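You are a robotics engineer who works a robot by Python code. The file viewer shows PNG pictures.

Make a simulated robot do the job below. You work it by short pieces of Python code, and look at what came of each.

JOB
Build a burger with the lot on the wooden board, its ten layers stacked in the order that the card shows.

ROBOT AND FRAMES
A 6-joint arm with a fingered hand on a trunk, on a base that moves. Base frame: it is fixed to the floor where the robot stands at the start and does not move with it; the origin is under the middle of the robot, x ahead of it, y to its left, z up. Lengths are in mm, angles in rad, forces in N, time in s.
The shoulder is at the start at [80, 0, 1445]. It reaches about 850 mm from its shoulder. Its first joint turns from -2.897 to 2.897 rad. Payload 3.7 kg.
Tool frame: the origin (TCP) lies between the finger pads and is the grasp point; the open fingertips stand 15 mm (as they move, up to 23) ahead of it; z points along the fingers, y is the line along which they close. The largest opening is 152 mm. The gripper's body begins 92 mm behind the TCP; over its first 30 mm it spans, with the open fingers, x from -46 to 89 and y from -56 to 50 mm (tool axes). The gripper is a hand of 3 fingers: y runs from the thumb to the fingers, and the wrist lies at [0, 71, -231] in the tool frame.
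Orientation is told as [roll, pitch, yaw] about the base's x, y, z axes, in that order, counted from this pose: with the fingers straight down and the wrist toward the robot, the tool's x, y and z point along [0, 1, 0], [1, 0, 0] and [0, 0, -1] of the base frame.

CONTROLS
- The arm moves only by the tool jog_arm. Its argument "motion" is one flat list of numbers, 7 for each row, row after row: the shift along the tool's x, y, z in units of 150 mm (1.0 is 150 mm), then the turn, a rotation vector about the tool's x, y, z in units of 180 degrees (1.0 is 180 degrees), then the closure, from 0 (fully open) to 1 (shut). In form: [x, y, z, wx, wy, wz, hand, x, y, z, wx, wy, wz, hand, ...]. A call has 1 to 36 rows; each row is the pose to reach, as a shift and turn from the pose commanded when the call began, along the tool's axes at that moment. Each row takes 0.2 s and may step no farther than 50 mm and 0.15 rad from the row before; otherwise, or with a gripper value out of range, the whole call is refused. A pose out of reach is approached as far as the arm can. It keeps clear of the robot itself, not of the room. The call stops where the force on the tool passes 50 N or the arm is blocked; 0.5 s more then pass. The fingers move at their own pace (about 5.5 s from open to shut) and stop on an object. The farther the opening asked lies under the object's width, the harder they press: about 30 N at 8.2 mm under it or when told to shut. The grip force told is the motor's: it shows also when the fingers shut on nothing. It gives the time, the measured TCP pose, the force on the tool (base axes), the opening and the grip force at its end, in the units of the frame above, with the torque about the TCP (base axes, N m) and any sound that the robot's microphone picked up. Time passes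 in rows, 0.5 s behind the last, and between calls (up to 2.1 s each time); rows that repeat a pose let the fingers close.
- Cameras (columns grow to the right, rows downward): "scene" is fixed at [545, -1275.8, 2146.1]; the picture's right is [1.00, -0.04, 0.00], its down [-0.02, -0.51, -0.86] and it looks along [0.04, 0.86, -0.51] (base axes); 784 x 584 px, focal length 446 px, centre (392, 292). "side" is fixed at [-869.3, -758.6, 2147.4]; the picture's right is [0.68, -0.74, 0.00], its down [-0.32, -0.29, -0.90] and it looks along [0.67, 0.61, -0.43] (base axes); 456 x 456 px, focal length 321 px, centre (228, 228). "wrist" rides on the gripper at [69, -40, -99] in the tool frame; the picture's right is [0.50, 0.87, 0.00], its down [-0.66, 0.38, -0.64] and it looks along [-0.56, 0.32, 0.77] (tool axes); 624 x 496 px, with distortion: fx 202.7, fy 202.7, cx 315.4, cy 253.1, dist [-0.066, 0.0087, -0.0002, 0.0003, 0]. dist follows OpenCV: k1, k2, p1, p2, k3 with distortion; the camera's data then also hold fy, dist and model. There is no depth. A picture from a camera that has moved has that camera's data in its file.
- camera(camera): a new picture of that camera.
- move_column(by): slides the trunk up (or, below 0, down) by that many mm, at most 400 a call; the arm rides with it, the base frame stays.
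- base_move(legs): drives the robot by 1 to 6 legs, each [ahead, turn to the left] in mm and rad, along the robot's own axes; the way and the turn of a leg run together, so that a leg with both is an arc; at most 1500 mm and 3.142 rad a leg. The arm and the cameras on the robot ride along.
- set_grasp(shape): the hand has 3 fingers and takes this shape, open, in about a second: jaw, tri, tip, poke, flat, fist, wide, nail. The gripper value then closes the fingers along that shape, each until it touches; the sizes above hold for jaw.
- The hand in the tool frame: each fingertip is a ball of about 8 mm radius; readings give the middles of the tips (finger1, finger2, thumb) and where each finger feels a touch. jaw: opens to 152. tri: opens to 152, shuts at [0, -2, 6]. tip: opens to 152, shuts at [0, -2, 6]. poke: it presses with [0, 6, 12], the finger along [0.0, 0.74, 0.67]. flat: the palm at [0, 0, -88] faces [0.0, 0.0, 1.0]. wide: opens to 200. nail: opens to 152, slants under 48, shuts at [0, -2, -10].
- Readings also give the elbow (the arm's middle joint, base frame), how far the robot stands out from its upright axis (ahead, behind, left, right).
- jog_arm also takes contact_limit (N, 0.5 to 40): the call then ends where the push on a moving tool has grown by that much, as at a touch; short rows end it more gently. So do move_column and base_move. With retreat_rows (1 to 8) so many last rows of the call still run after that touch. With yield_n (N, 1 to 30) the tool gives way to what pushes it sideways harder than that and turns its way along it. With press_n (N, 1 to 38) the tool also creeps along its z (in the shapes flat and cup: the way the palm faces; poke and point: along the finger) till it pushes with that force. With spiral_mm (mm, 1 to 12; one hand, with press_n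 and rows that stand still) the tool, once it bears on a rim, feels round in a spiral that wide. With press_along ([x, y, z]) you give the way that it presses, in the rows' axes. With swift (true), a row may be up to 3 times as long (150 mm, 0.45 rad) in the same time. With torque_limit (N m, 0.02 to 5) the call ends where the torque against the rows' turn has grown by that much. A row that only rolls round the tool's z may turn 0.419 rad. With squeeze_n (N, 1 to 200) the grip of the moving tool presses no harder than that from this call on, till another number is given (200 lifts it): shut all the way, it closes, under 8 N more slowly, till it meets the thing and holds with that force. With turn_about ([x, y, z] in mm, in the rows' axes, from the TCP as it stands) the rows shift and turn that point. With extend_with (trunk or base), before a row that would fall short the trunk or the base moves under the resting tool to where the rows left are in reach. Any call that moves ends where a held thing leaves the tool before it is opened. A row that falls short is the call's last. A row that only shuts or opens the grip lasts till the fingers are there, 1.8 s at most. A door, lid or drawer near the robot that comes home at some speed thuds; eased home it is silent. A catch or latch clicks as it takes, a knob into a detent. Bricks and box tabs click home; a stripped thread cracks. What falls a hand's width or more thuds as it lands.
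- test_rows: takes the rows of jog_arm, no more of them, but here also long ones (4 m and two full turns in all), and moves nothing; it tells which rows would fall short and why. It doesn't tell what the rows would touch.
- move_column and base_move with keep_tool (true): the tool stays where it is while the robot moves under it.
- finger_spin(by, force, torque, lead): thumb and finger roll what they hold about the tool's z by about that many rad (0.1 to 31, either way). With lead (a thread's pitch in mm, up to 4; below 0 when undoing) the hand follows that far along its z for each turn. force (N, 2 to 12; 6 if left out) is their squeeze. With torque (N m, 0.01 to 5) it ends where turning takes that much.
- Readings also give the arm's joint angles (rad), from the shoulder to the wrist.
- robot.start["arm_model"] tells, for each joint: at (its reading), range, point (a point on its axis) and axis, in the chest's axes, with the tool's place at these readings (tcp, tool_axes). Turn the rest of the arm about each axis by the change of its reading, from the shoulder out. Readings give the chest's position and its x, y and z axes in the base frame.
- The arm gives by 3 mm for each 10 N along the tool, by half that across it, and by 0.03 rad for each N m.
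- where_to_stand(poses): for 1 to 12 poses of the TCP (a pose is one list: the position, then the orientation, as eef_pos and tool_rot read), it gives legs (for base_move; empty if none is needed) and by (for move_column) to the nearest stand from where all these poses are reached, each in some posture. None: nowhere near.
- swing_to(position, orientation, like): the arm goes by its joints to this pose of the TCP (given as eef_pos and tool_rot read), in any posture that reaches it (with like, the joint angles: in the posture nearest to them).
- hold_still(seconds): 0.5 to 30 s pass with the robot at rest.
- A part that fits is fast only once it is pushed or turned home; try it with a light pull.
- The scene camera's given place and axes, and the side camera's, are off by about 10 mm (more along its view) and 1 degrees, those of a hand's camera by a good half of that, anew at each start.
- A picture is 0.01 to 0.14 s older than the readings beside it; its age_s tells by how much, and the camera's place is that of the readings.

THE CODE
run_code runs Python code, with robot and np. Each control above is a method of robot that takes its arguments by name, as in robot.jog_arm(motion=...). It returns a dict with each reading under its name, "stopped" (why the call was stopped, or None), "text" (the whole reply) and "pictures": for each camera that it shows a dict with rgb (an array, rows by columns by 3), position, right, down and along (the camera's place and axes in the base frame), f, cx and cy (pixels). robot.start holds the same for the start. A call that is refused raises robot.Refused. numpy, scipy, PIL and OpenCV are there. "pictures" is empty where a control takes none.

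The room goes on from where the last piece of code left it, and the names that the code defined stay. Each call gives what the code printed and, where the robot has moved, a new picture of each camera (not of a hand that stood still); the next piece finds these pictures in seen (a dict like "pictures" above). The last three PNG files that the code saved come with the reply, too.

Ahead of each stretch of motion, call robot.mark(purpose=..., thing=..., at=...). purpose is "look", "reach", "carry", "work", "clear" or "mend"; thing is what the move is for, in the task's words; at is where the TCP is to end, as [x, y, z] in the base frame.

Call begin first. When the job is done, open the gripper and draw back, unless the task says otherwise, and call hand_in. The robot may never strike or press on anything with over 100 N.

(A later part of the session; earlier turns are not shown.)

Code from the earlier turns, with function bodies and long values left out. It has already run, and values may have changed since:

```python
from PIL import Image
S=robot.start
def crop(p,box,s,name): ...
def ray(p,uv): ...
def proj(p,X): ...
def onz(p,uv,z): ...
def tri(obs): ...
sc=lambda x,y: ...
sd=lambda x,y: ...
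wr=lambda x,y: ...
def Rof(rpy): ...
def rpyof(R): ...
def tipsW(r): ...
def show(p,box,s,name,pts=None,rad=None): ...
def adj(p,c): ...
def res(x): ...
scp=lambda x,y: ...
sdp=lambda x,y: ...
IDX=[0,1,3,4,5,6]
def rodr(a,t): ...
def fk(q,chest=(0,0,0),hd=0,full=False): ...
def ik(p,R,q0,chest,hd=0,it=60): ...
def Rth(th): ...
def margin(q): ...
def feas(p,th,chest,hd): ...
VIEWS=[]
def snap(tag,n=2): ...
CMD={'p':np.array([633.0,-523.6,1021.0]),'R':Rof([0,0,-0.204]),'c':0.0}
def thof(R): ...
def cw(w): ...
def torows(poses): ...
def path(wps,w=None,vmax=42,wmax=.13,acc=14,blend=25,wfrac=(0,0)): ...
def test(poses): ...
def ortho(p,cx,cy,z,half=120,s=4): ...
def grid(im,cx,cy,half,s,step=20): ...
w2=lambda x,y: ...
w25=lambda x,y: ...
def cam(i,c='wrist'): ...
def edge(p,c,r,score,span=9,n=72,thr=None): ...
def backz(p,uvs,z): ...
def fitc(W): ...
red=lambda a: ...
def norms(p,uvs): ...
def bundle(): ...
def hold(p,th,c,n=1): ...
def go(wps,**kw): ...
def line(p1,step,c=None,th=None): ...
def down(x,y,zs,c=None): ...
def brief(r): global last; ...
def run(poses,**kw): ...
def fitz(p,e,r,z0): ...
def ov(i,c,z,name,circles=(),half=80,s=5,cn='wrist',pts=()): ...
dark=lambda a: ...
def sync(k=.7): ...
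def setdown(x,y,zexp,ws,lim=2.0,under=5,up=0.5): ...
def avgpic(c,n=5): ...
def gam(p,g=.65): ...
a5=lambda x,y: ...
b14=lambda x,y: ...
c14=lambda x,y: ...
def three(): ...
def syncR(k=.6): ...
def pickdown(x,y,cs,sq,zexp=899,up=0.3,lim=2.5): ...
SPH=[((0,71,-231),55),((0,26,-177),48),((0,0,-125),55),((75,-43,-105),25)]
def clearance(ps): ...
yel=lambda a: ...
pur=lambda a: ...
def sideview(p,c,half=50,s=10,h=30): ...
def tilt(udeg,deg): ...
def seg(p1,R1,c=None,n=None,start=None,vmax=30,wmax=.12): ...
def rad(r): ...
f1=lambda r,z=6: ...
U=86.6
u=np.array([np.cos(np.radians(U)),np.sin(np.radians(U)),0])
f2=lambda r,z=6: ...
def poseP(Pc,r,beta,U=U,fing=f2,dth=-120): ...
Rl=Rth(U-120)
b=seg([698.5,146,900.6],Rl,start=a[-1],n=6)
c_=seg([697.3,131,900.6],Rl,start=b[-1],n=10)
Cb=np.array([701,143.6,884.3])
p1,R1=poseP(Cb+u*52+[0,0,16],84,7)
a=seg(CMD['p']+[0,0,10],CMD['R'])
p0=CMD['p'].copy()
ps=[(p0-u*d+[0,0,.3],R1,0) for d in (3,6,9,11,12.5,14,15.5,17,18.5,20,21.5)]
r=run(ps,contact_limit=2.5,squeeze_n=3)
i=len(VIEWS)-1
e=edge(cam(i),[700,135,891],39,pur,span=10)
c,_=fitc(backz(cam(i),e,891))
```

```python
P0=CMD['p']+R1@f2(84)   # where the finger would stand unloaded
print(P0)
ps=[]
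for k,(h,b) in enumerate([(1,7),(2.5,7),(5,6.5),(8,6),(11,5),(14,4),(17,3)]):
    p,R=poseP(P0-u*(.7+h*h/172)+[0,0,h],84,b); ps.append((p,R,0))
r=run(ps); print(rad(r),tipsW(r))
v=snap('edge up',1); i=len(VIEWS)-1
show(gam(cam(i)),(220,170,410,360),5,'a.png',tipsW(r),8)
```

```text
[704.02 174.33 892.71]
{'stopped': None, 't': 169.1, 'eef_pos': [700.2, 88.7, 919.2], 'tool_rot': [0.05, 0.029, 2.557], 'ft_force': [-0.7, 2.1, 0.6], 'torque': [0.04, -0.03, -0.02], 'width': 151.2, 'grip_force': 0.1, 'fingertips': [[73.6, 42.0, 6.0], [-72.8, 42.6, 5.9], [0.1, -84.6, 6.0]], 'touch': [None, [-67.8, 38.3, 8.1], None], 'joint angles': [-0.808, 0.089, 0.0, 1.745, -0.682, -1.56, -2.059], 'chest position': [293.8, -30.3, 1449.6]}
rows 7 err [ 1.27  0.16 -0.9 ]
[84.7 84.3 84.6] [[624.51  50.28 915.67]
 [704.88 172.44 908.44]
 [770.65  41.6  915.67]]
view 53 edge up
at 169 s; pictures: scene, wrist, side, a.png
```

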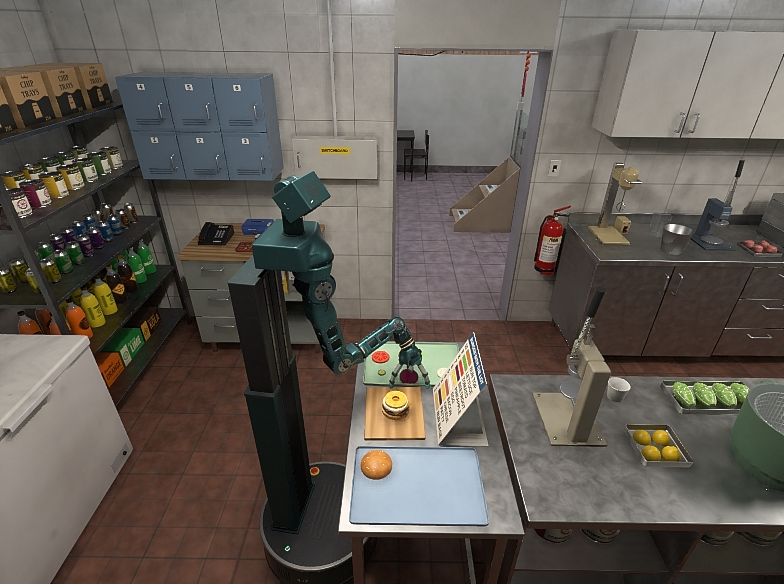

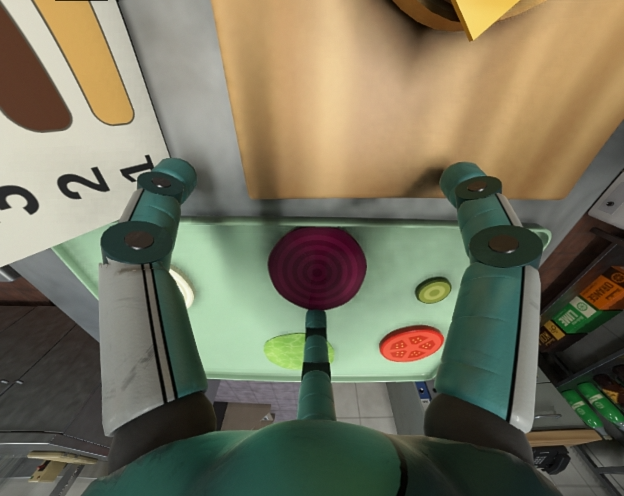

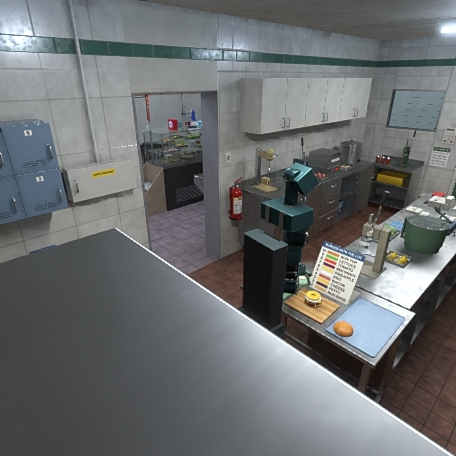

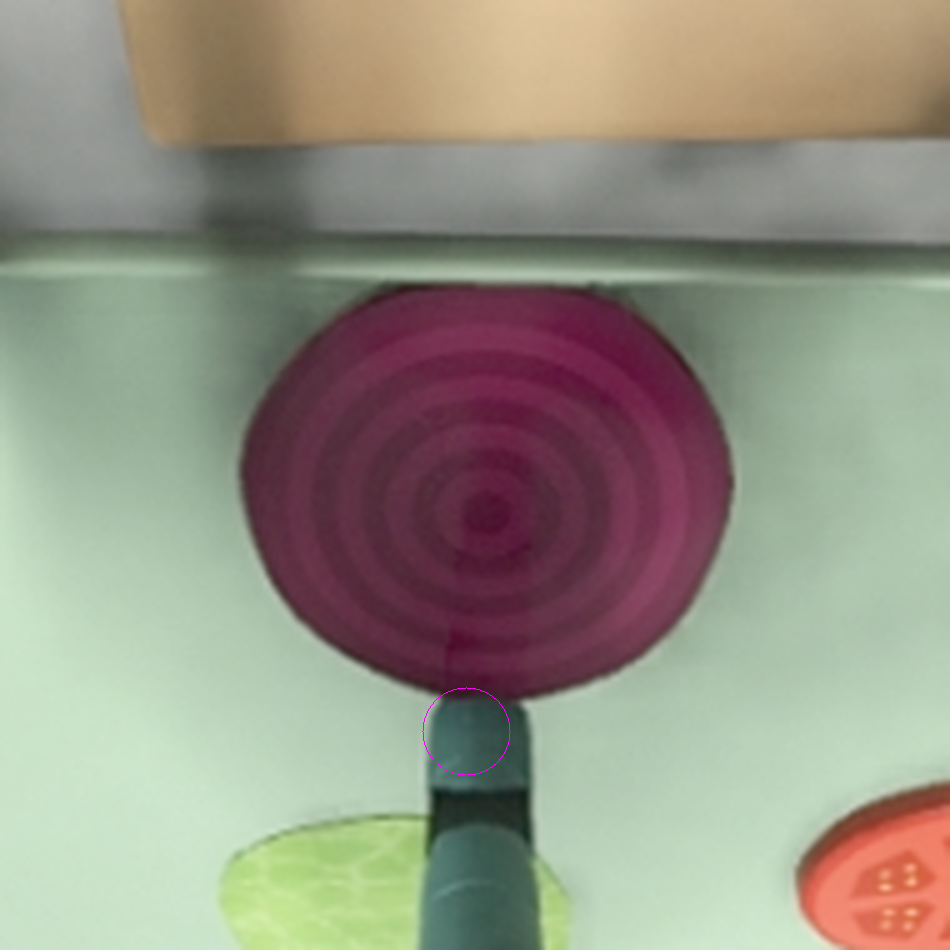

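```python
Image.fromarray(np.vstack([ov(j,(680,100),z,None,half=125,s=4)[250:680] for j,z in ((50,893),(52,893),(53,893))])).save('a.png')
redt=lambda a:a[...,0]-a[...,1]
for j in (39,44,50,51,52,53):
    out=[]
    for cn in ('wrist','scene'):
        try: e=edge(cam(j,cn),[587,270,890],39,redt,span=10); out.append(fitc(backz(cam(j,cn),e,890))[0])
        except Exception as ex: out.append(None)
    print(j,out)
```

```text
39 [array([585.49, 274.53,  40.26]), array([587.41, 271.18,  39.74])]
44 [array([587.06, 274.23,  40.18]), array([587.44, 271.22,  39.6 ])]
50 [array([585.39, 277.07,  40.24]), array([587.6 , 271.18,  39.56])]
51 [array([586.29, 274.33,  40.19]), array([587.51, 271.11,  39.65])]
52 [array([586.03, 275.84,  40.7 ]), array([587.78, 270.99,  39.83])]
53 [array([585.28, 271.07,  40.43]), array([587.17, 268.3 ,  39.46])]
at 169 s; pictures: a.png
```

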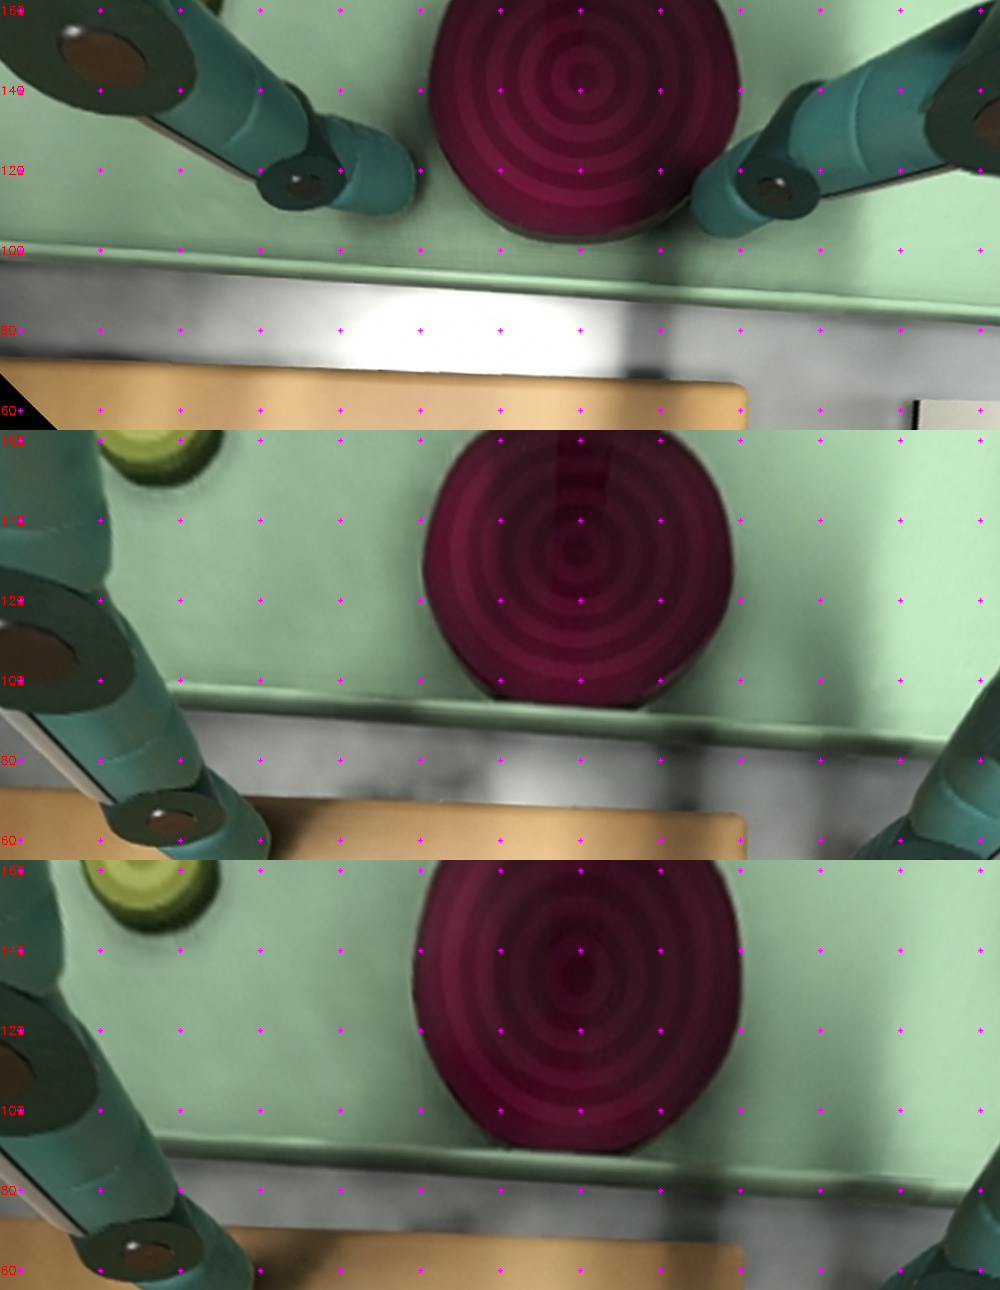

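```python
al=[float(a) for a in CMD['R'].T@(-u)]
robot.mark(purpose='mend',thing='beetroot',at=[701,126,909])
r=run([(CMD['p'],CMD['R'],cw(134))]*3,press_n=1.3,press_along=al,squeeze_n=2); print(rad(r),tipsW(r))
v=snap('closing 1',1); i=len(VIEWS)-1
e=edge(cam(i,'scene'),[587,268,890],39,redt,span=10); print(fitc(backz(cam(i,'scene'),e,890))[0])
show(gam(cam(i)),(220,170,410,360),4,'a.png',tipsW(r),8)
```

```text
{'stopped': None, 't': 171.2, 'eef_pos': [700.0, 87.1, 918.5], 'tool_rot': [0.05, 0.031, 2.558], 'ft_force': [-0.1, -0.3, 0.1], 'mean force': [-0.06, -0.25, -0.42], 'torque': [-0.01, 0.04, -0.04], 'width': 134.0, 'grip_force': 0.0, 'fingertips': [[65.4, 36.7, 6.6], [-64.9, 38.0, 6.5], [0.3, -76.4, 5.8]], 'joint angles': [-0.803, 0.087, 0.0, 1.749, -0.682, -1.559, -2.065], 'chest position': [293.8, -30.6, 1449.6]}
rows 3 err [ 1.07 -1.44 -1.6 ]
[75.  75.2 76.4] [[633.3   52.47 914.04]
 [704.09 161.68 907.59]
 [763.55  44.43 915.09]]
view 54 closing 1
[586.81 268.05  40.  ]
at 171 s; pictures: scene, wrist, side, a.png
```

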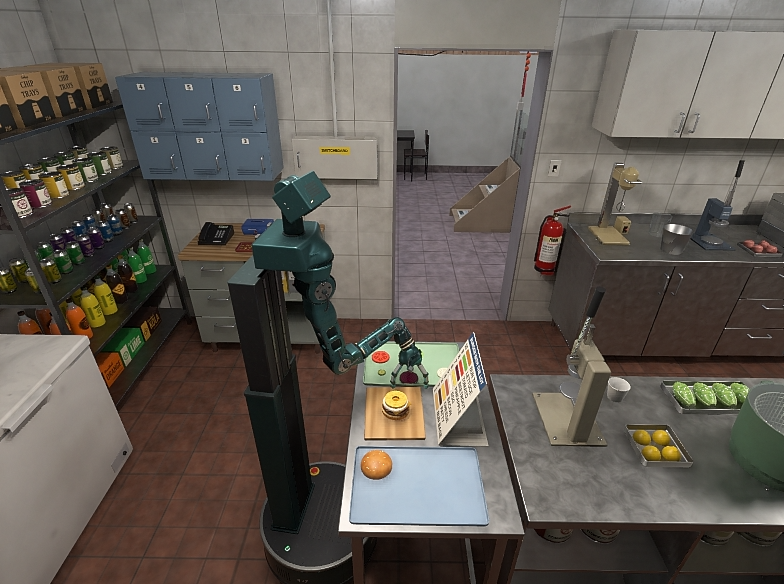

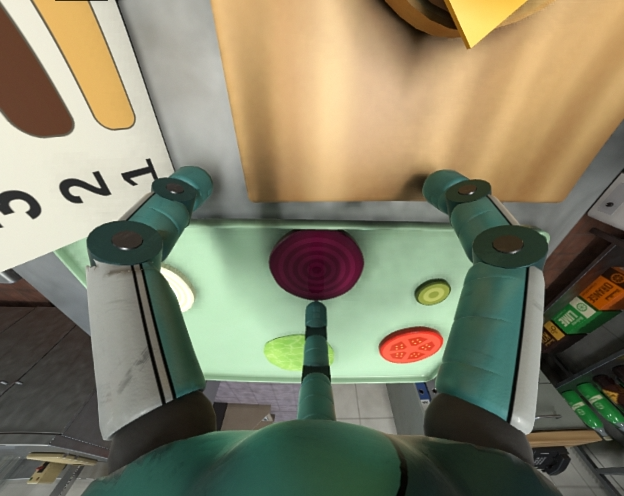

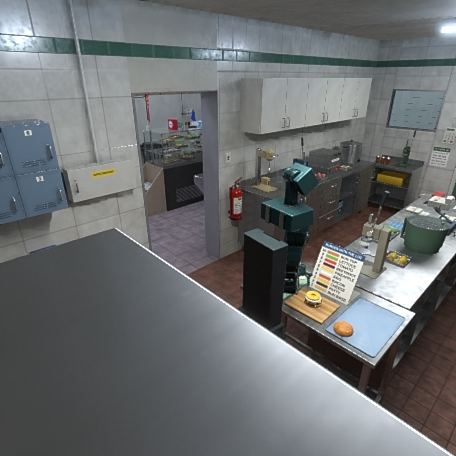

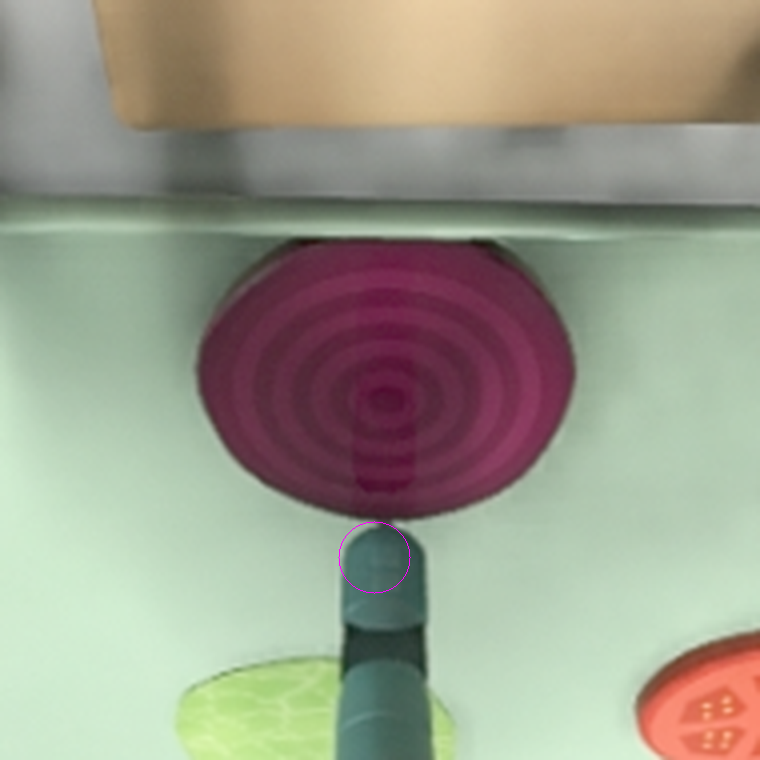

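```python
e=edge(cam(54),[699,129,891],39,pur,span=8); C,_=fitc(backz(cam(54),e,891)); print(C,_)
U2=184; u2=np.array([np.cos(np.radians(U2)),np.sin(np.radians(U2)),0]); Cb=np.array([C[0],C[1]+.5,884.3])
p1,R1=poseP(Cb+u2*51+[0,0,9.6],84,8,U2,f1,120-360)
robot.mark(purpose='mend',thing='beetroot',at=[float(a) for a in p1])
a=seg(p1+[0,0,16],R1,0); ps=a+seg(p1,R1,start=a[-1],n=3)
SPH+= [((84*np.cos(np.radians(a_)),84*np.sin(np.radians(a_)),6),11) for a_ in (30,150,270)]
print(clearance(ps),p1,[np.round(p1+R1@t) for t in (f1(84),f2(84),np.array([0,-84,6]))])
t=test(ps)
if 'every row' in t['text'] and clearance(ps)[0]>8:
    r=brief(robot.set_grasp(shape='nail')); CMD['c']=0
    r=run(ps,squeeze_n=3); print(rad(r),tipsW(r))
```

```text
[699.8  128.99  39.86] 0.4170935971936345
(14.4, 6, 15) [731.07 131.68 911.53] [array([649., 126., 894.]), array([768., 207., 911.]), array([778.,  62., 911.])]
test: every row is in reach
fingertips at the last pose, as now bent (base frame): [[657.0, 126.0, 896.0], [763.0, 199.0, 911.0], [773.0, 68.0, 911.0]]
{'stopped': None, 't': 172.1, 'eef_pos': [700.0, 87.0, 918.5], 'tool_rot': [0.05, 0.031, 2.558], 'ft_force': [0.1, 0.0, -0.5], 'torque': [-0.05, 0.01, 0.02], 'width': 149.3, 'grip_force': 0.0, 'fingertips': [[73.4, 42.4, 6.1], [-72.3, 42.1, 7.1], [0.0, -80.8, 7.3]], 'joint angles': [-0.803, 0.087, 0.0, 1.747, -0.682, -1.559, -2.065], 'chest position': [293.8, -30.7, 1449.6]}
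{'stopped': None, 't': 174.0, 'eef_pos': [729.6, 130.4, 911.5], 'tool_rot': [-0.116, 0.073, 2.156], 'ft_force': [0.1, -0.1, 0.2], 'torque': [0.01, -0.03, 0.04], 'width': 151.1, 'grip_force': 0.1, 'fingertips': [[73.4, 42.4, 6.1], [-71.9, 42.3, 5.8], [-0.6, -84.3, 5.6]], 'joint angles': [-0.887, 0.215, 0.0, 1.532, -0.784, -1.677, -1.55], 'chest position': [293.9, -30.4, 1449.6]}
rows 7 err [-1.47 -1.28 -0.03]
[84.8 83.4 84.3] [[646.64 124.88 893.89]
 [766.29 205.54 910.97]
 [777.3   60.67 912.17]]
at 174 s; pictures: scene, wrist, side
```

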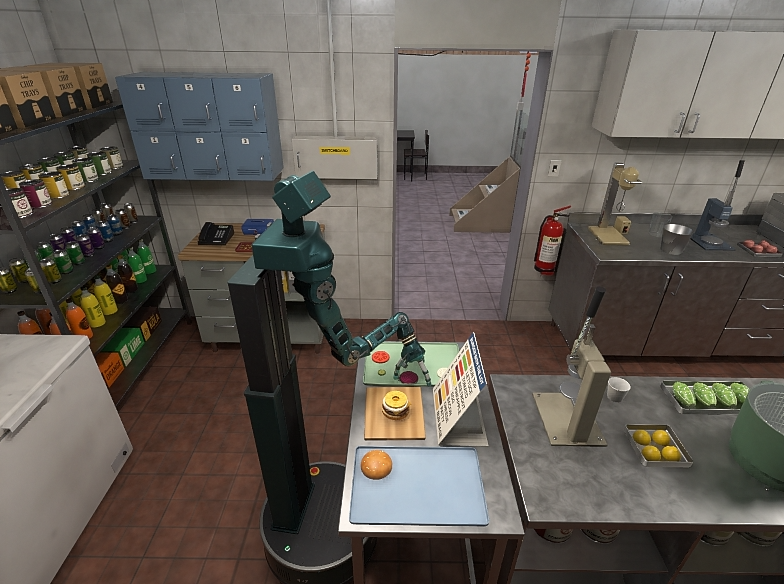

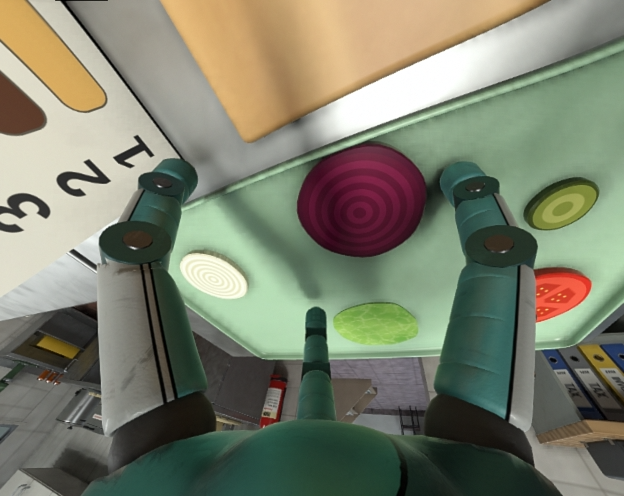

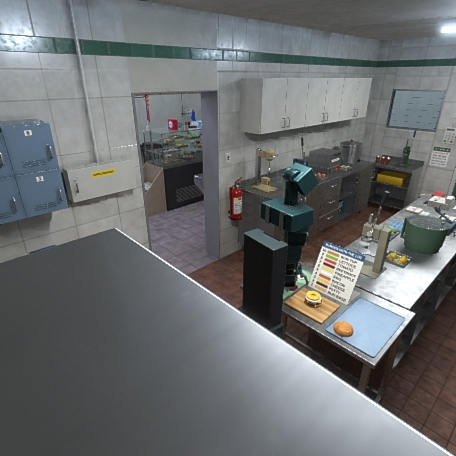

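```python
p=CMD['p']-u2*5
r=run([(p,R1,0),(p,R1,cw(126))],squeeze_n=3); print(rad(r),tipsW(r))
v=snap('offset close 2',1); i=len(VIEWS)-1
e=edge(cam(i),[704,130,891],39,pur,span=14); print(fitc(backz(cam(i),e,891)))
```

```text
{'stopped': None, 't': 175.9, 'eef_pos': [734.1, 131.4, 912.0], 'tool_rot': [-0.116, 0.073, 2.156], 'ft_force': [-0.1, 0.2, -0.6], 'torque': [0.03, -0.01, 0.03], 'width': 124.3, 'grip_force': 0.0, 'fingertips': [[59.9, 34.4, 7.1], [-58.9, 33.7, 6.5], [-0.1, -70.4, 6.1]], 'joint angles': [-0.88, 0.227, 0.0, 1.513, -0.782, -1.667, -1.548], 'chest position': [293.8, -30.6, 1449.6]}
rows 2 err [-1.95 -0.63  0.47]
[69.1 67.9 70.4] [[666.8  126.74 895.54]
 [764.92 192.17 909.9 ]
 [773.8   72.95 911.1 ]]
view 55 offset close 2
(array([714.48, 129.67,  39.95]), np.float64(0.3828967594254209))
at 176 s; pictures: scene, wrist, side
```

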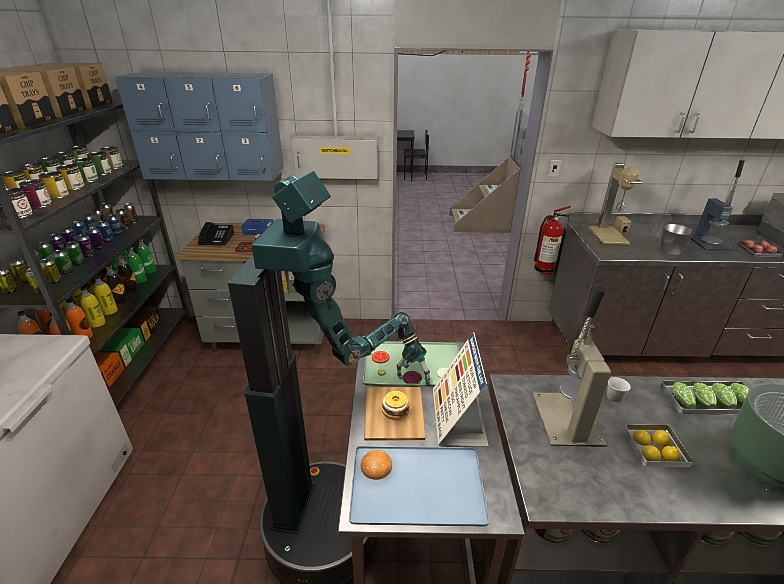

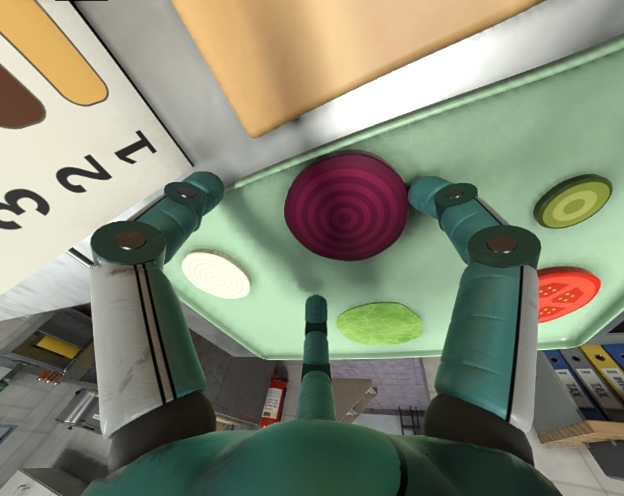

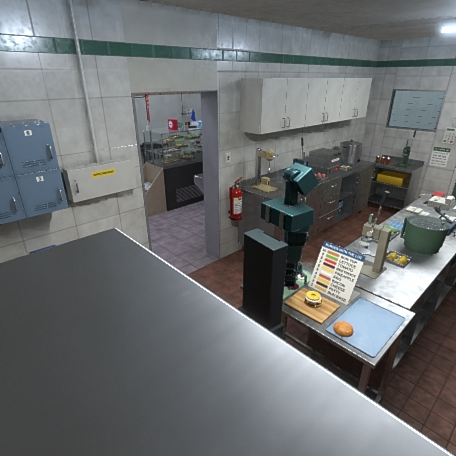

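```python
Cb=np.array([714.5,130.2,884.3]); sync()
p1,_=poseP(Cb+u2*42.5+[0,0,13.5],81,8,U2,f1,120-360)
robot.mark(purpose='mend',thing='beetroot',at=[float(a) for a in p1])
ps=[(CMD['p']+[2,0,7],R1,cw(146)),(p1+[0,0,6],R1,cw(146)),(p1+[0,0,4],R1,cw(146)),(p1+[0,0,2],R1,cw(146)),(p1+[0,0,1],R1,cw(146))]
print(clearance(ps)); assert clearance(ps)[0]>4
r=run(ps); print(rad(r),tipsW(r))
dn=[float(a) for a in R1.T@np.array([0,0,-1.])]
r=run([(CMD['p'],R1,cw(146))]*3,press_n=3,press_along=dn); print(rad(r),tipsW(r))
r=run([(CMD['p'],R1,cw(128))],squeeze_n=3); print(rad(r),tipsW(r))
v=snap('pinned close',1); i=len(VIEWS)-1
e=edge(cam(i),[716,130,891],39,pur,span=14); print(fitc(backz(cam(i),e,891)))
```

```text
(-1.8, 4, 15)
Traceback (most recent call last):
  File "code73", line 5, in <module>
    print(clearance(ps)); assert clearance(ps)[0]>4
                                 ^^^^^^^^^^^^^^^^^^
AssertionError
at 176 s; pictures: none, as the robot has not moved
```

```python
U2=212; u2=np.array([np.cos(np.radians(U2)),np.sin(np.radians(U2)),0])
p1,R1=poseP(Cb+u2*42.5+[0,0,13.5],81,8,U2,f1,120-360)
robot.mark(purpose='mend',thing='beetroot',at=[float(a) for a in p1])
a=[(CMD['p']+[0,2,9],CMD['R'],CMD['c'])]; b=seg(p1+[0,0,8],R1,cw(146),start=a[-1]); ps=a+b+[(p1+[0,0,d],R1,cw(146)) for d in (4,2,1)]
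print(clearance(ps)); assert clearance(ps)[0]>8; assert 'every row' in test(ps)['text']
r=run(ps); print(rad(r),tipsW(r))
dn=[float(a) for a in R1.T@np.array([0,0,-1.])]
r=run([(CMD['p'],R1,cw(146))]*3,press_n=3,press_along=dn); print(rad(r),tipsW(r))
r=run([(CMD['p'],R1,cw(128))],squeeze_n=3); print(rad(r),tipsW(r))
v=snap('pinned close',1); i=len(VIEWS)-1
e=edge(cam(i),[716,132,891],39,pur,span=14); print(fitc(backz(cam(i),e,891)))
```

```text
(9.0, 1, 15)
test: every row is in reach
fingertips at the last pose, as now bent (base frame): [[689.0, 114.0, 900.0], [745.0, 218.0, 914.0], [809.0, 117.0, 915.0]]
{'stopped': None, 't': 177.8, 'eef_pos': [747.3, 149.4, 915.1], 'tool_rot': [-0.119, 0.074, 2.648], 'ft_force': [-0.8, 0.1, -0.7], 'torque': [0.04, 0.04, -0.01], 'width': 145.6, 'grip_force': 0.2, 'fingertips': [[69.2, 41.2, 5.6], [-71.0, 40.4, 5.6], [0.2, -80.6, 4.9]], 'joint angles': [-0.843, 0.169, 0.0, 1.613, -0.656, -1.349, -1.962], 'chest position': [293.9, -30.5, 1449.6]}
rows 9 err [ 1.53 -0.34 -0.91]
[80.5 81.7 80.6] [[679.77 108.46 898.32]
 [745.35 231.26 914.97]
 [818.58 111.48 916.18]]
{'stopped': None, 't': 178.8, 'eef_pos': [746.7, 149.1, 913.8], 'tool_rot': [-0.118, 0.072, 2.648], 'ft_force': [-0.7, -0.7, 1.8], 'mean force': [-0.17, -0.02, 1.22], 'torque': [-0.08, 0.11, 0.03], 'width': 145.6, 'grip_force': 0.1, 'fingertips': [[70.5, 40.9, 5.5], [-71.0, 40.4, 5.6], [0.2, -80.6, 4.9]], 'touch': [[66.8, 40.7, 11.8], None, None], 'joint angles': [-0.843, 0.169, 0.0, 1.602, -0.656, -1.346, -1.957], 'chest position': [293.5, -30.8, 1449.6]}
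rows 3 err [ 0.93 -0.64 -2.21]
[81.5 81.7 80.6] [[678.78 106.88 897.13]
 [744.75 230.96 913.68]
 [817.98 111.18 914.72]]
{'stopped': None, 't': 181.3, 'eef_pos': [747.2, 148.6, 914.2], 'tool_rot': [-0.119, 0.074, 2.648], 'ft_force': [0.1, -0.8, 0.0], 'mean force': [-0.19, -0.1, 1.27], 'torque': [0.0, -0.02, -0.02], 'width': 125.5, 'grip_force': 0.0, 'fingertips': [[62.7, 36.2, 5.8], [-61.1, 35.7, 6.3], [0.8, -72.9, 6.1]], 'joint angles': [-0.843, 0.168, 0.0, 1.602, -0.658, -1.342, -1.953], 'chest position': [293.8, -30.7, 1449.6]}
rows 1 err [ 0.5 -0.5  0.4]
[72.4 70.8 72.9] [[687.1  111.02 898.36]
 [744.88 219.59 912.56]
 [811.59 113.88 913.45]]
view 56 pinned close
(array([726.1 , 134.57,  39.59]), np.float64(0.44914346242125447))
at 181 s; pictures: scene, wrist, side
```

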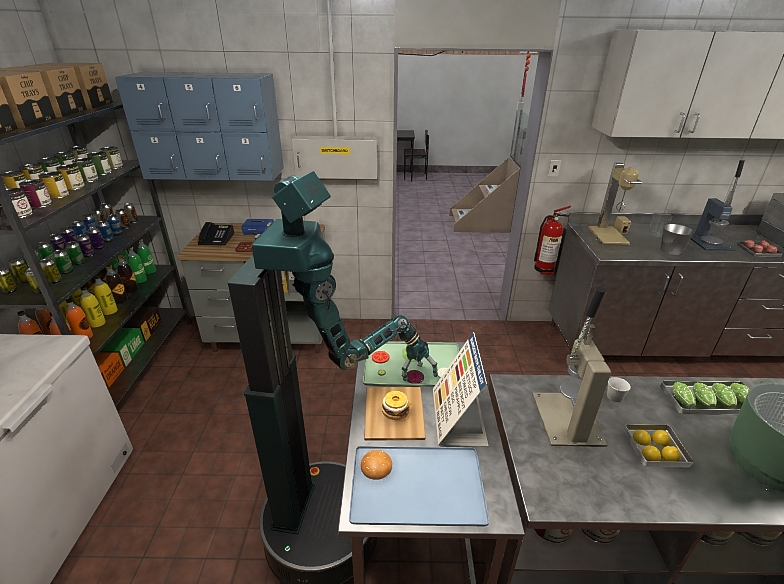

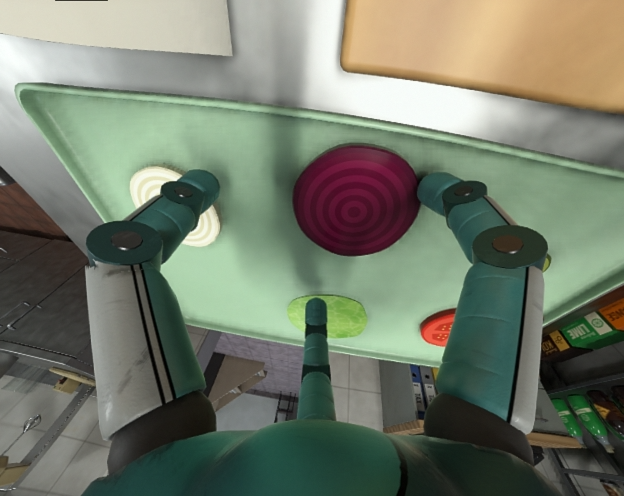

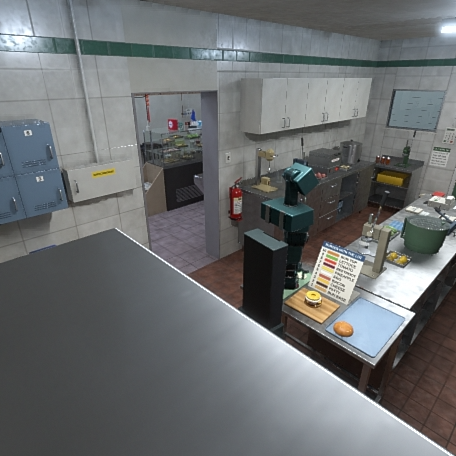

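```python
pc0=cam(0); Rt=Rof(S['tool_rot']); pt=np.array(S['eef_pos'])
tcam=dict(pc0,position=Rt.T@(pc0['position']-pt),right=Rt.T@pc0['right'],down=Rt.T@pc0['down'],along=Rt.T@pc0['along'])
er=np.array([.866,.5,0]); el=np.array([.5,-.866,0])
def onside(uv,off):
    o,d=ray(tcam,uv); X=o+d*(off-o@el)/(d@el); return np.array([X@er,X[2]])
FG=[]
for rr,z,dip,pip in [(84,6,(476,187),(500,244)),(69.3,6,(461,193),(509,245)),(57.3,6,(440,197),(497,245)),(50,6,(433,199),(489,244)),(44.4,6,(421,203),(478,244)),(36,6,(406,209),(464,244)),(27.5,5.5,(393,214),(450,247)),(18.5,6,(375,220),(428,248)),(34.3,-8,(415,212),(499,243))]:
    D=onside(np.array(dip)-.5,10); Pp=onside(np.array(pip)-.5,11); t=np.array([rr,z])
    s=np.degrees(np.arctan2(D[0]-rr,z-D[1])); m=np.degrees(np.arctan2(Pp[0]-D[0],D[1]-Pp[1])); FG.append((rr,s,m))
    print(rr,'DIP',D,'PIP',Pp,'distal',round(s,1),round(np.linalg.norm(D-t),1),'middle',round(m,1),round(np.linalg.norm(D-Pp),1))
rim=np.array([690,90,884.3]); q=np.array(last['joint angles'])[IDX]
for a,h,rr,b in [(87,9,84,7),(75,48,84,25),(66,62,84,40),(66,62,84,50),(62,50,60,40),(62,50,50,20),(70,45,50,0),(76,40,50,-16),(76,45,50,-26)]:
    p,R=poseP(rim+u*a+[0,0,h],rr,b); q,e=ik(p,R,q,last['chest position'],-.202)
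    print(a,h,rr,b,p,q,margin(q).min().round(2),round(e,4),clearance([(p,R,0)]))
```

```text
84 DIP [ 80.83 -17.02] PIP [ 69.36 -49.89] distal -7.8 23.2 middle -19.2 34.8
69.3 DIP [ 74.86 -16.75] PIP [ 70.96 -51.38] distal 13.7 23.4 middle -6.4 34.8
57.3 DIP [ 67.59 -13.34] PIP [ 68.51 -49.86] distal 28.0 21.9 middle 1.5 36.5
50 DIP [ 64.81 -12.6 ] PIP [ 67.03 -48.42] distal 38.5 23.8 middle 3.6 35.9
44.4 DIP [ 59.72 -11.71] PIP [ 64.6  -46.89] distal 40.9 23.4 middle 7.9 35.5
36 DIP [ 52.82 -11.3 ] PIP [ 61.32 -44.83] distal 44.2 24.1 middle 14.2 34.6
27.5 DIP [ 46.66 -10.77] PIP [ 57.22 -43.91] distal 49.7 25.1 middle 17.7 34.8
18.5 DIP [37.9  -9.26] PIP [ 51.08 -40.71] distal 51.8 24.7 middle 22.7 34.1
34.3 DIP [ 55.21 -16.28] PIP [ 69.38 -49.39] distal 68.4 22.5 middle 23.2 36.0
87 9 84 7 [690.26  94.35 909.49] [-0.87  0.1   1.68 -0.75 -1.59 -2.01] 0.42 0.0 (28.9, 0, 15)
75 48 84 25 [690.08  91.4  973.24] [-1.    0.25  1.61 -1.02 -1.83 -2.2 ] 0.18 0.0 (61.3, 0, 15)
66 62 84 40 [ 690.33   95.5  1004.89] [-1.08  0.36  1.4  -1.22 -1.91 -2.29] 0.1 0.0 (78.9, 0, 15)
66 62 84 50 [ 690.99  106.57 1014.5 ] [-1.12  0.46  1.15 -1.32 -1.94 -2.27] 0.07 0.0 (85.5, 0, 15)
62 50 60 40 [691.18 109.86 977.46] [-1.1   0.4   1.23 -1.18 -1.88 -2.16] 0.13 0.0001 (67.3, 0, 15)
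62 50 50 20 [691.01 107.04 957.04] [-1.    0.24  1.6  -0.94 -1.79 -2.12] 0.22 0.0 (52.9, 0, 15)
70 45 50 0 [691.19 109.97 935.3 ] [-0.85  0.09  1.81 -0.65 -1.62 -2.04] 0.39 0.0 (37.6, 0, 15)
76 40 50 -16 [691.56 116.24 916.29] [-0.69 -0.02  1.87 -0.39 -1.39 -2.  ] 0.61 0.0 (25.2, 0, 15)
76 45 50 -26 [691.69 118.38 912.77] [-0.57 -0.07  1.88 -0.2  -1.25 -2.04] 0.68 0.0 (22.7, 0, 15)
at 181 s; pictures: none, as the robot has not moved
```

```python
robot.mark(purpose='mend',thing='beetroot',at=[688,135,902])
sync()
a=seg([726.3,135.5,908],Rl,cw(104),n=4); a+=seg([726.3,135.5,902],Rl,cw(84),start=a[-1],n=2); a+=[a[-1]]
b=seg([686,135,902],Rl,start=a[-1],n=5)
r=run(a+b,squeeze_n=8); print(rad(r))
v=snap('beet at rim 2',1); i=len(VIEWS)-1
e=edge(cam(i),[690,135,891],39,pur,span=10); c,_=fitc(backz(cam(i),e,891)); print(c,_)
ov(i,(690,130),891,'a.png',[c],pts=tipsW(r),half=85,s=4);
```

```text
{'stopped': None, 't': 184.0, 'eef_pos': [684.9, 135.4, 901.2], 'tool_rot': [0.004, 0.001, 2.554], 'ft_force': [1.3, -0.1, 0.4], 'torque': [-0.01, -0.03, -0.01], 'width': 83.8, 'grip_force': 0.0, 'fingertips': [[43.2, 24.9, 7.7], [-43.5, 25.0, 5.9], [-0.2, -50.7, 5.5]], 'joint angles': [-0.918, 0.113, 0.0, 1.655, -0.67, -1.557, -1.904], 'chest position': [293.4, -30.8, 1449.6]}
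rows 12 err [-1.1  0.4 -0.8]
[49.9 50.2 50.7]
view 57 beet at rim 2
[692.19 138.52  39.96] 0.5745122657996546
at 184 s; pictures: scene, wrist, side, a.png
```

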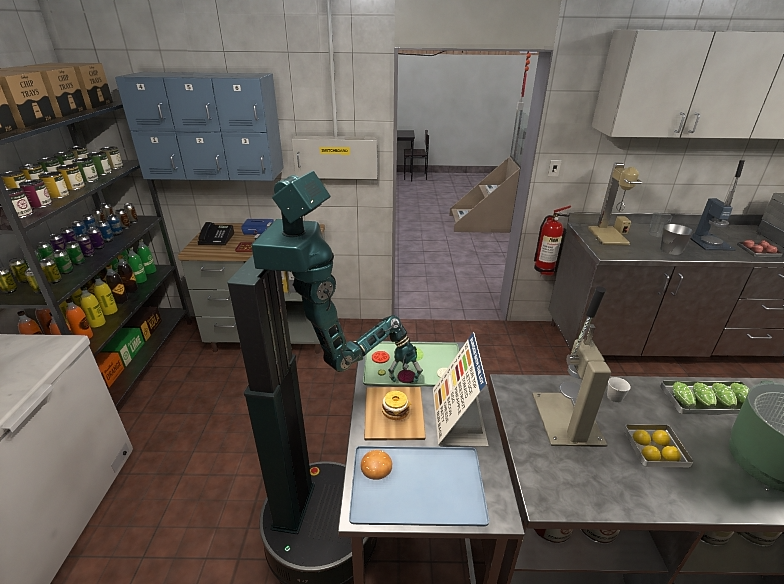

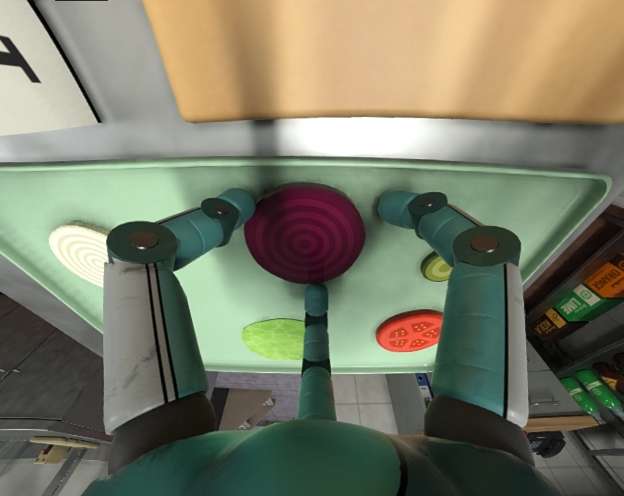

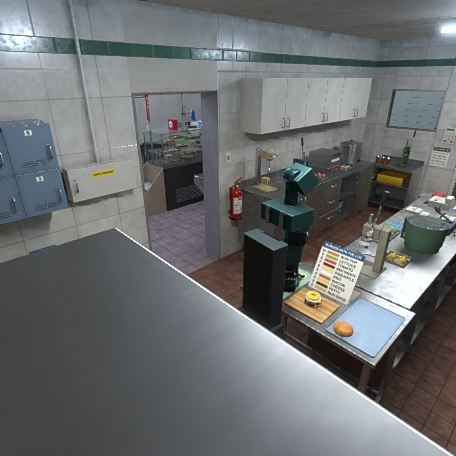

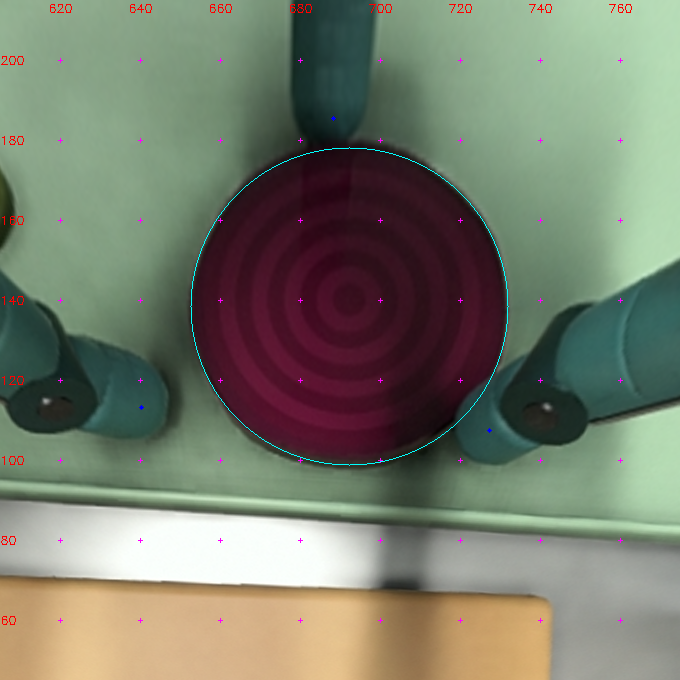

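```python
def brace(Cb,push,U,fing,dth):
    u=np.array([np.cos(np.radians(U)),np.sin(np.radians(U)),0]); sync()
    p1,R1=poseP(Cb+u*52+[0,0,16],84,7,U,fing,dth)
    a=seg(CMD['p']+[0,0,9],CMD['R']); r=run(a+seg(p1+[0,0,2],R1,start=a[-1],n=3))
    r=brief(robot.set_grasp(shape='jaw')); CMD['c']=0; sync(.5)
    ps=[(p1-[0,0,d],R1,0) for d in (1,4,6,7.5,9,10.5,12,13.5)]; e=ps[-1][0]+[0,0,.9]
    ds=[0,push*.3,push*.6,push-3,push-1.2,push,push,push]
    ps+=[(e-u*d,R1,0) for d in ds]
    r=run(ps,contact_limit=2.2,retreat_rows=8); print(rad(r),tipsW(r))
    CMD['p']=np.array([*(p1-u*push)[:2],r['eef_pos'][2]]); sync(.5); return r
Cb=np.array([692.8,139.2,884.3])
robot.mark(purpose='mend',thing='beetroot',at=[690,92,908])
r=brace(Cb,17.5,U,f2,-120)
v=snap('braced',1); i=len(VIEWS)-1
e=edge(cam(i),[692,130,891],39,pur,span=10); c,_=fitc(backz(cam(i),e,891)); print(c,_)
ov(i,(690,130),891,'a.png',[c],pts=tipsW(r),half=85,s=4);
```

```text
{'stopped': None, 't': 185.3, 'eef_pos': [692.8, 108.0, 916.7], 'tool_rot': [0.105, 0.06, 2.557], 'ft_force': [1.0, -0.3, 0.1], 'torque': [0.01, -0.01, 0.04], 'width': 83.7, 'grip_force': 0.1, 'fingertips': [[43.2, 24.9, 7.7], [-43.5, 25.0, 5.9], [-0.2, -50.7, 5.5]], 'joint angles': [-0.901, 0.134, 0.0, 1.667, -0.752, -1.621, -2.004], 'chest position': [293.7, -30.9, 1449.6]}
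rows 4 err [ 1.82 -0.61 -1.79]
{'stopped': None, 't': 186.2, 'eef_pos': [692.8, 109.0, 918.1], 'tool_rot': [0.105, 0.06, 2.557], 'ft_force': [-0.8, -0.2, -0.4], 'torque': [-0.01, 0.0, 0.01], 'width': 144.9, 'grip_force': 0.1, 'fingertips': [[71.3, 40.9, 7.0], [-71.7, 41.3, 6.7], [-0.1, -82.6, 7.4]], 'joint angles': [-0.902, 0.136, 0.0, 1.667, -0.752, -1.623, -2.004], 'chest position': [293.8, -30.6, 1449.6]}
{'stopped': None, 't': 189.9, 'eef_pos': [688.9, 91.6, 908.8], 'tool_rot': [0.104, 0.06, 2.557], 'ft_force': [-0.1, -0.4, 0.0], 'torque': [0.03, 0.01, -0.04], 'width': 152.1, 'grip_force': 0.0, 'fingertips': [[73.0, 41.7, 6.8], [-74.4, 42.6, 6.0], [0.5, -85.0, 5.6]], 'touch': [None, [-67.8, 40.3, 9.8], None], 'joint angles': [-0.866, 0.093, 0.0, 1.688, -0.744, -1.581, -2.016], 'a touch in row 7; it went on from row 9': '', 'chest position': [293.7, -30.6, 1449.6]}
rows 16 err [-1.05  0.46  4.91]
[84.1 85.7 85. ] [[613.69  53.46 907.11]
 [694.62 175.8  892.58]
 [759.34  43.69 908.39]]
view 58 braced
[692.22 128.11  39.47] 0.4474697885532848
at 190 s; pictures: scene, wrist, side, a.png
```

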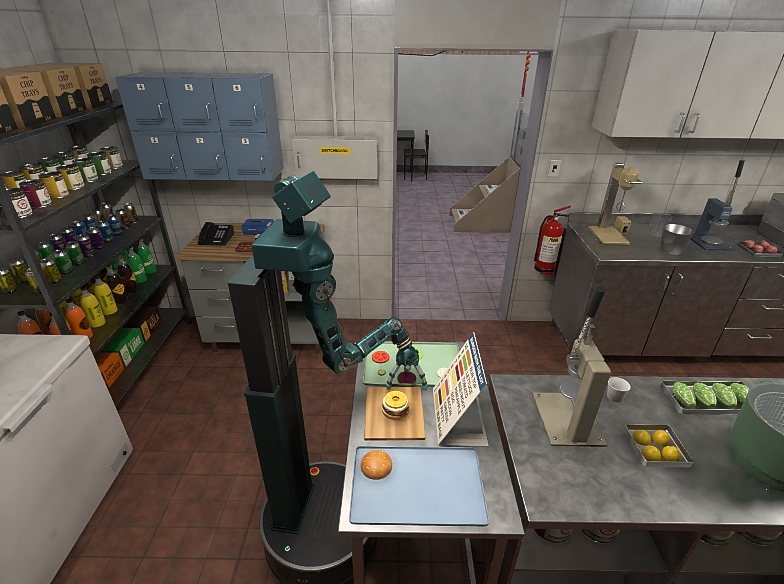

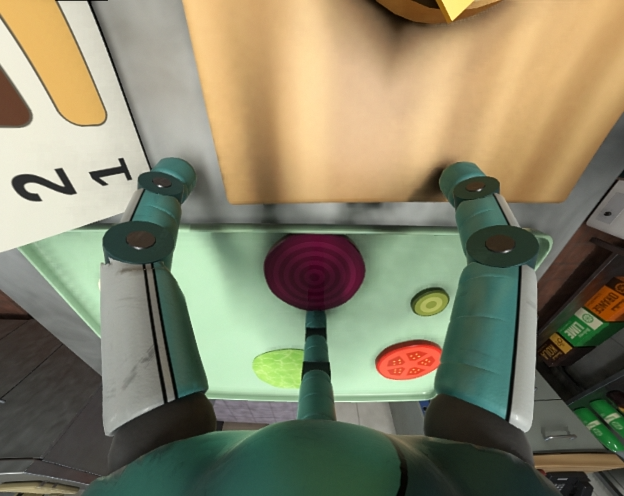

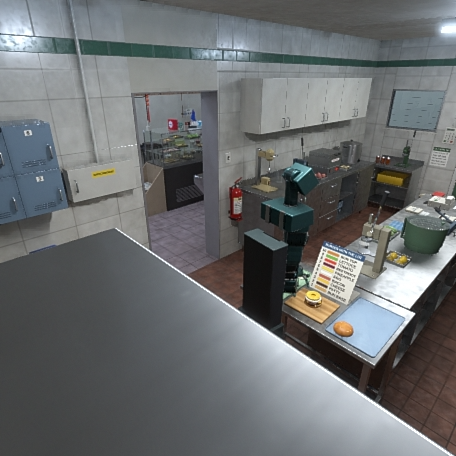

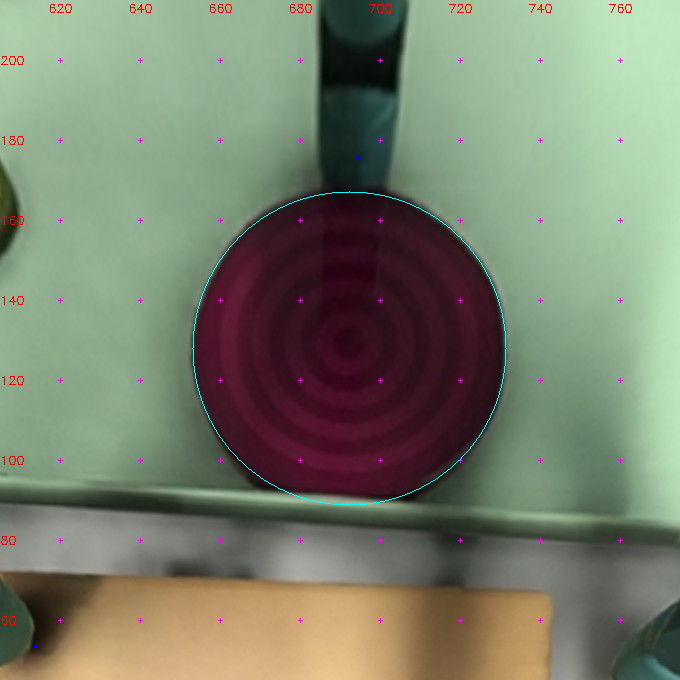

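```python
def ball(tau,beta,D=79,rho=6.8,a0=15):
    d=tau+beta-7
    if d<a0: x,y=D+rho*np.cos(np.radians(a0-d)),6.5+rho*np.sin(np.radians(a0-d))
    elif d<a0+42: x,y=D+rho,6.5-rho*np.radians(d-a0)
    else: x,y=D+rho*np.cos(np.radians(d-a0-42)),1.5-rho*np.sin(np.radians(d-a0-42))
    return loc(tau,x,y)
def loc(tau,x,y):
    t=np.radians(tau); M=np.array([[np.cos(t),-np.sin(t)],[np.sin(t),np.cos(t)]]); V=np.array([[1.5,0],[0,1.5],[0,6.5],[1.5,8]])@M.T
    return M@[x,y]-V.min(0)
Pb=CMD['p']+CMD['R']@f2(84); b0=ball(0,7); O=Pb-u*b0[0]-[0,0,b0[1]]; print(Pb,b0,O)
ps=[]
for dz,ov_ in ((-.8,0),(-.8,1.2),(-.6,1.8)):
    ps.append((*poseP(Pb+[0,0,dz]-u*ov_,84,7),0))
TB=[(.7,7),(2,7.5),(4,9),(6.5,11),(9,14),(12,18),(15,22),(18,27),(21,32),(24,37),(26.5,42),(28,45)]
for k,(tau,be) in enumerate(TB):
    b=ball(tau,be); ps.append((*poseP(O+u*(b[0]-1.8-1.0*k/11)+[0,0,b[1]-.4],84,be),0))
assert 'every row' in test(ps)['text']
robot.mark(purpose='mend',thing='beetroot',at=[float(a) for a in ps[-1][0]])
r=run(ps); print(rad(r),tipsW(r))
def nelev(r,k=1):
    if not r.get('touch') or r['touch'][k] is None: return None
    d=Rof(r['tool_rot'])@(np.array(r['touch'][k])-r['fingertips'][k]); return d,round(float(np.degrees(np.arctan2(d[2],np.hypot(*d[:2])))),1)
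print(nelev(r))
v=snap('rolled',1); i=len(VIEWS)-1
e=edge(cam(i,'scene'),[587,268,890],39,redt,span=10); print(fitc(backz(cam(i,'scene'),e,890))[0])
show(gam(cam(i)),(220,170,410,380),4,'a.png',tipsW(r),8)
```

```text
[694.32 173.87 892.61] [85.57  8.26] [689.25  88.45 884.35]
test: every row is in reach
fingertips at the last pose, as now bent (base frame): [[615.0, 80.0, 1013.0], [694.0, 165.0, 923.0], [761.0, 70.0, 1013.0]]
{'stopped': None, 't': 193.5, 'eef_pos': [689.5, 110.2, 987.5], 'tool_rot': [0.712, 0.361, 2.691], 'ft_force': [0.0, 2.1, 0.3], 'torque': [0.16, -0.01, 0.02], 'width': 152.1, 'grip_force': 0.1, 'fingertips': [[73.0, 41.7, 6.8], [-72.5, 41.9, 6.0], [0.5, -85.0, 5.6]], 'touch': [None, [-69.8, 39.9, 13.0], None], 'joint angles': [-1.114, 0.436, 0.0, 1.159, -1.239, -1.906, -2.182], 'chest position': [293.7, -30.5, 1449.6]}
rows 15 err [-0.97  1.21 -0.01]
[84.1 83.7 85. ] [[ 614.85   79.99 1012.58]
 [ 692.91  165.17  924.14]
 [ 760.57   71.33 1013.86]]
(array([-0.07, -7.32, -2.6 ]), -19.6)
view 59 rolled
[587.27 266.71  39.39]
at 193 s; pictures: scene, wrist, side, a.png
```

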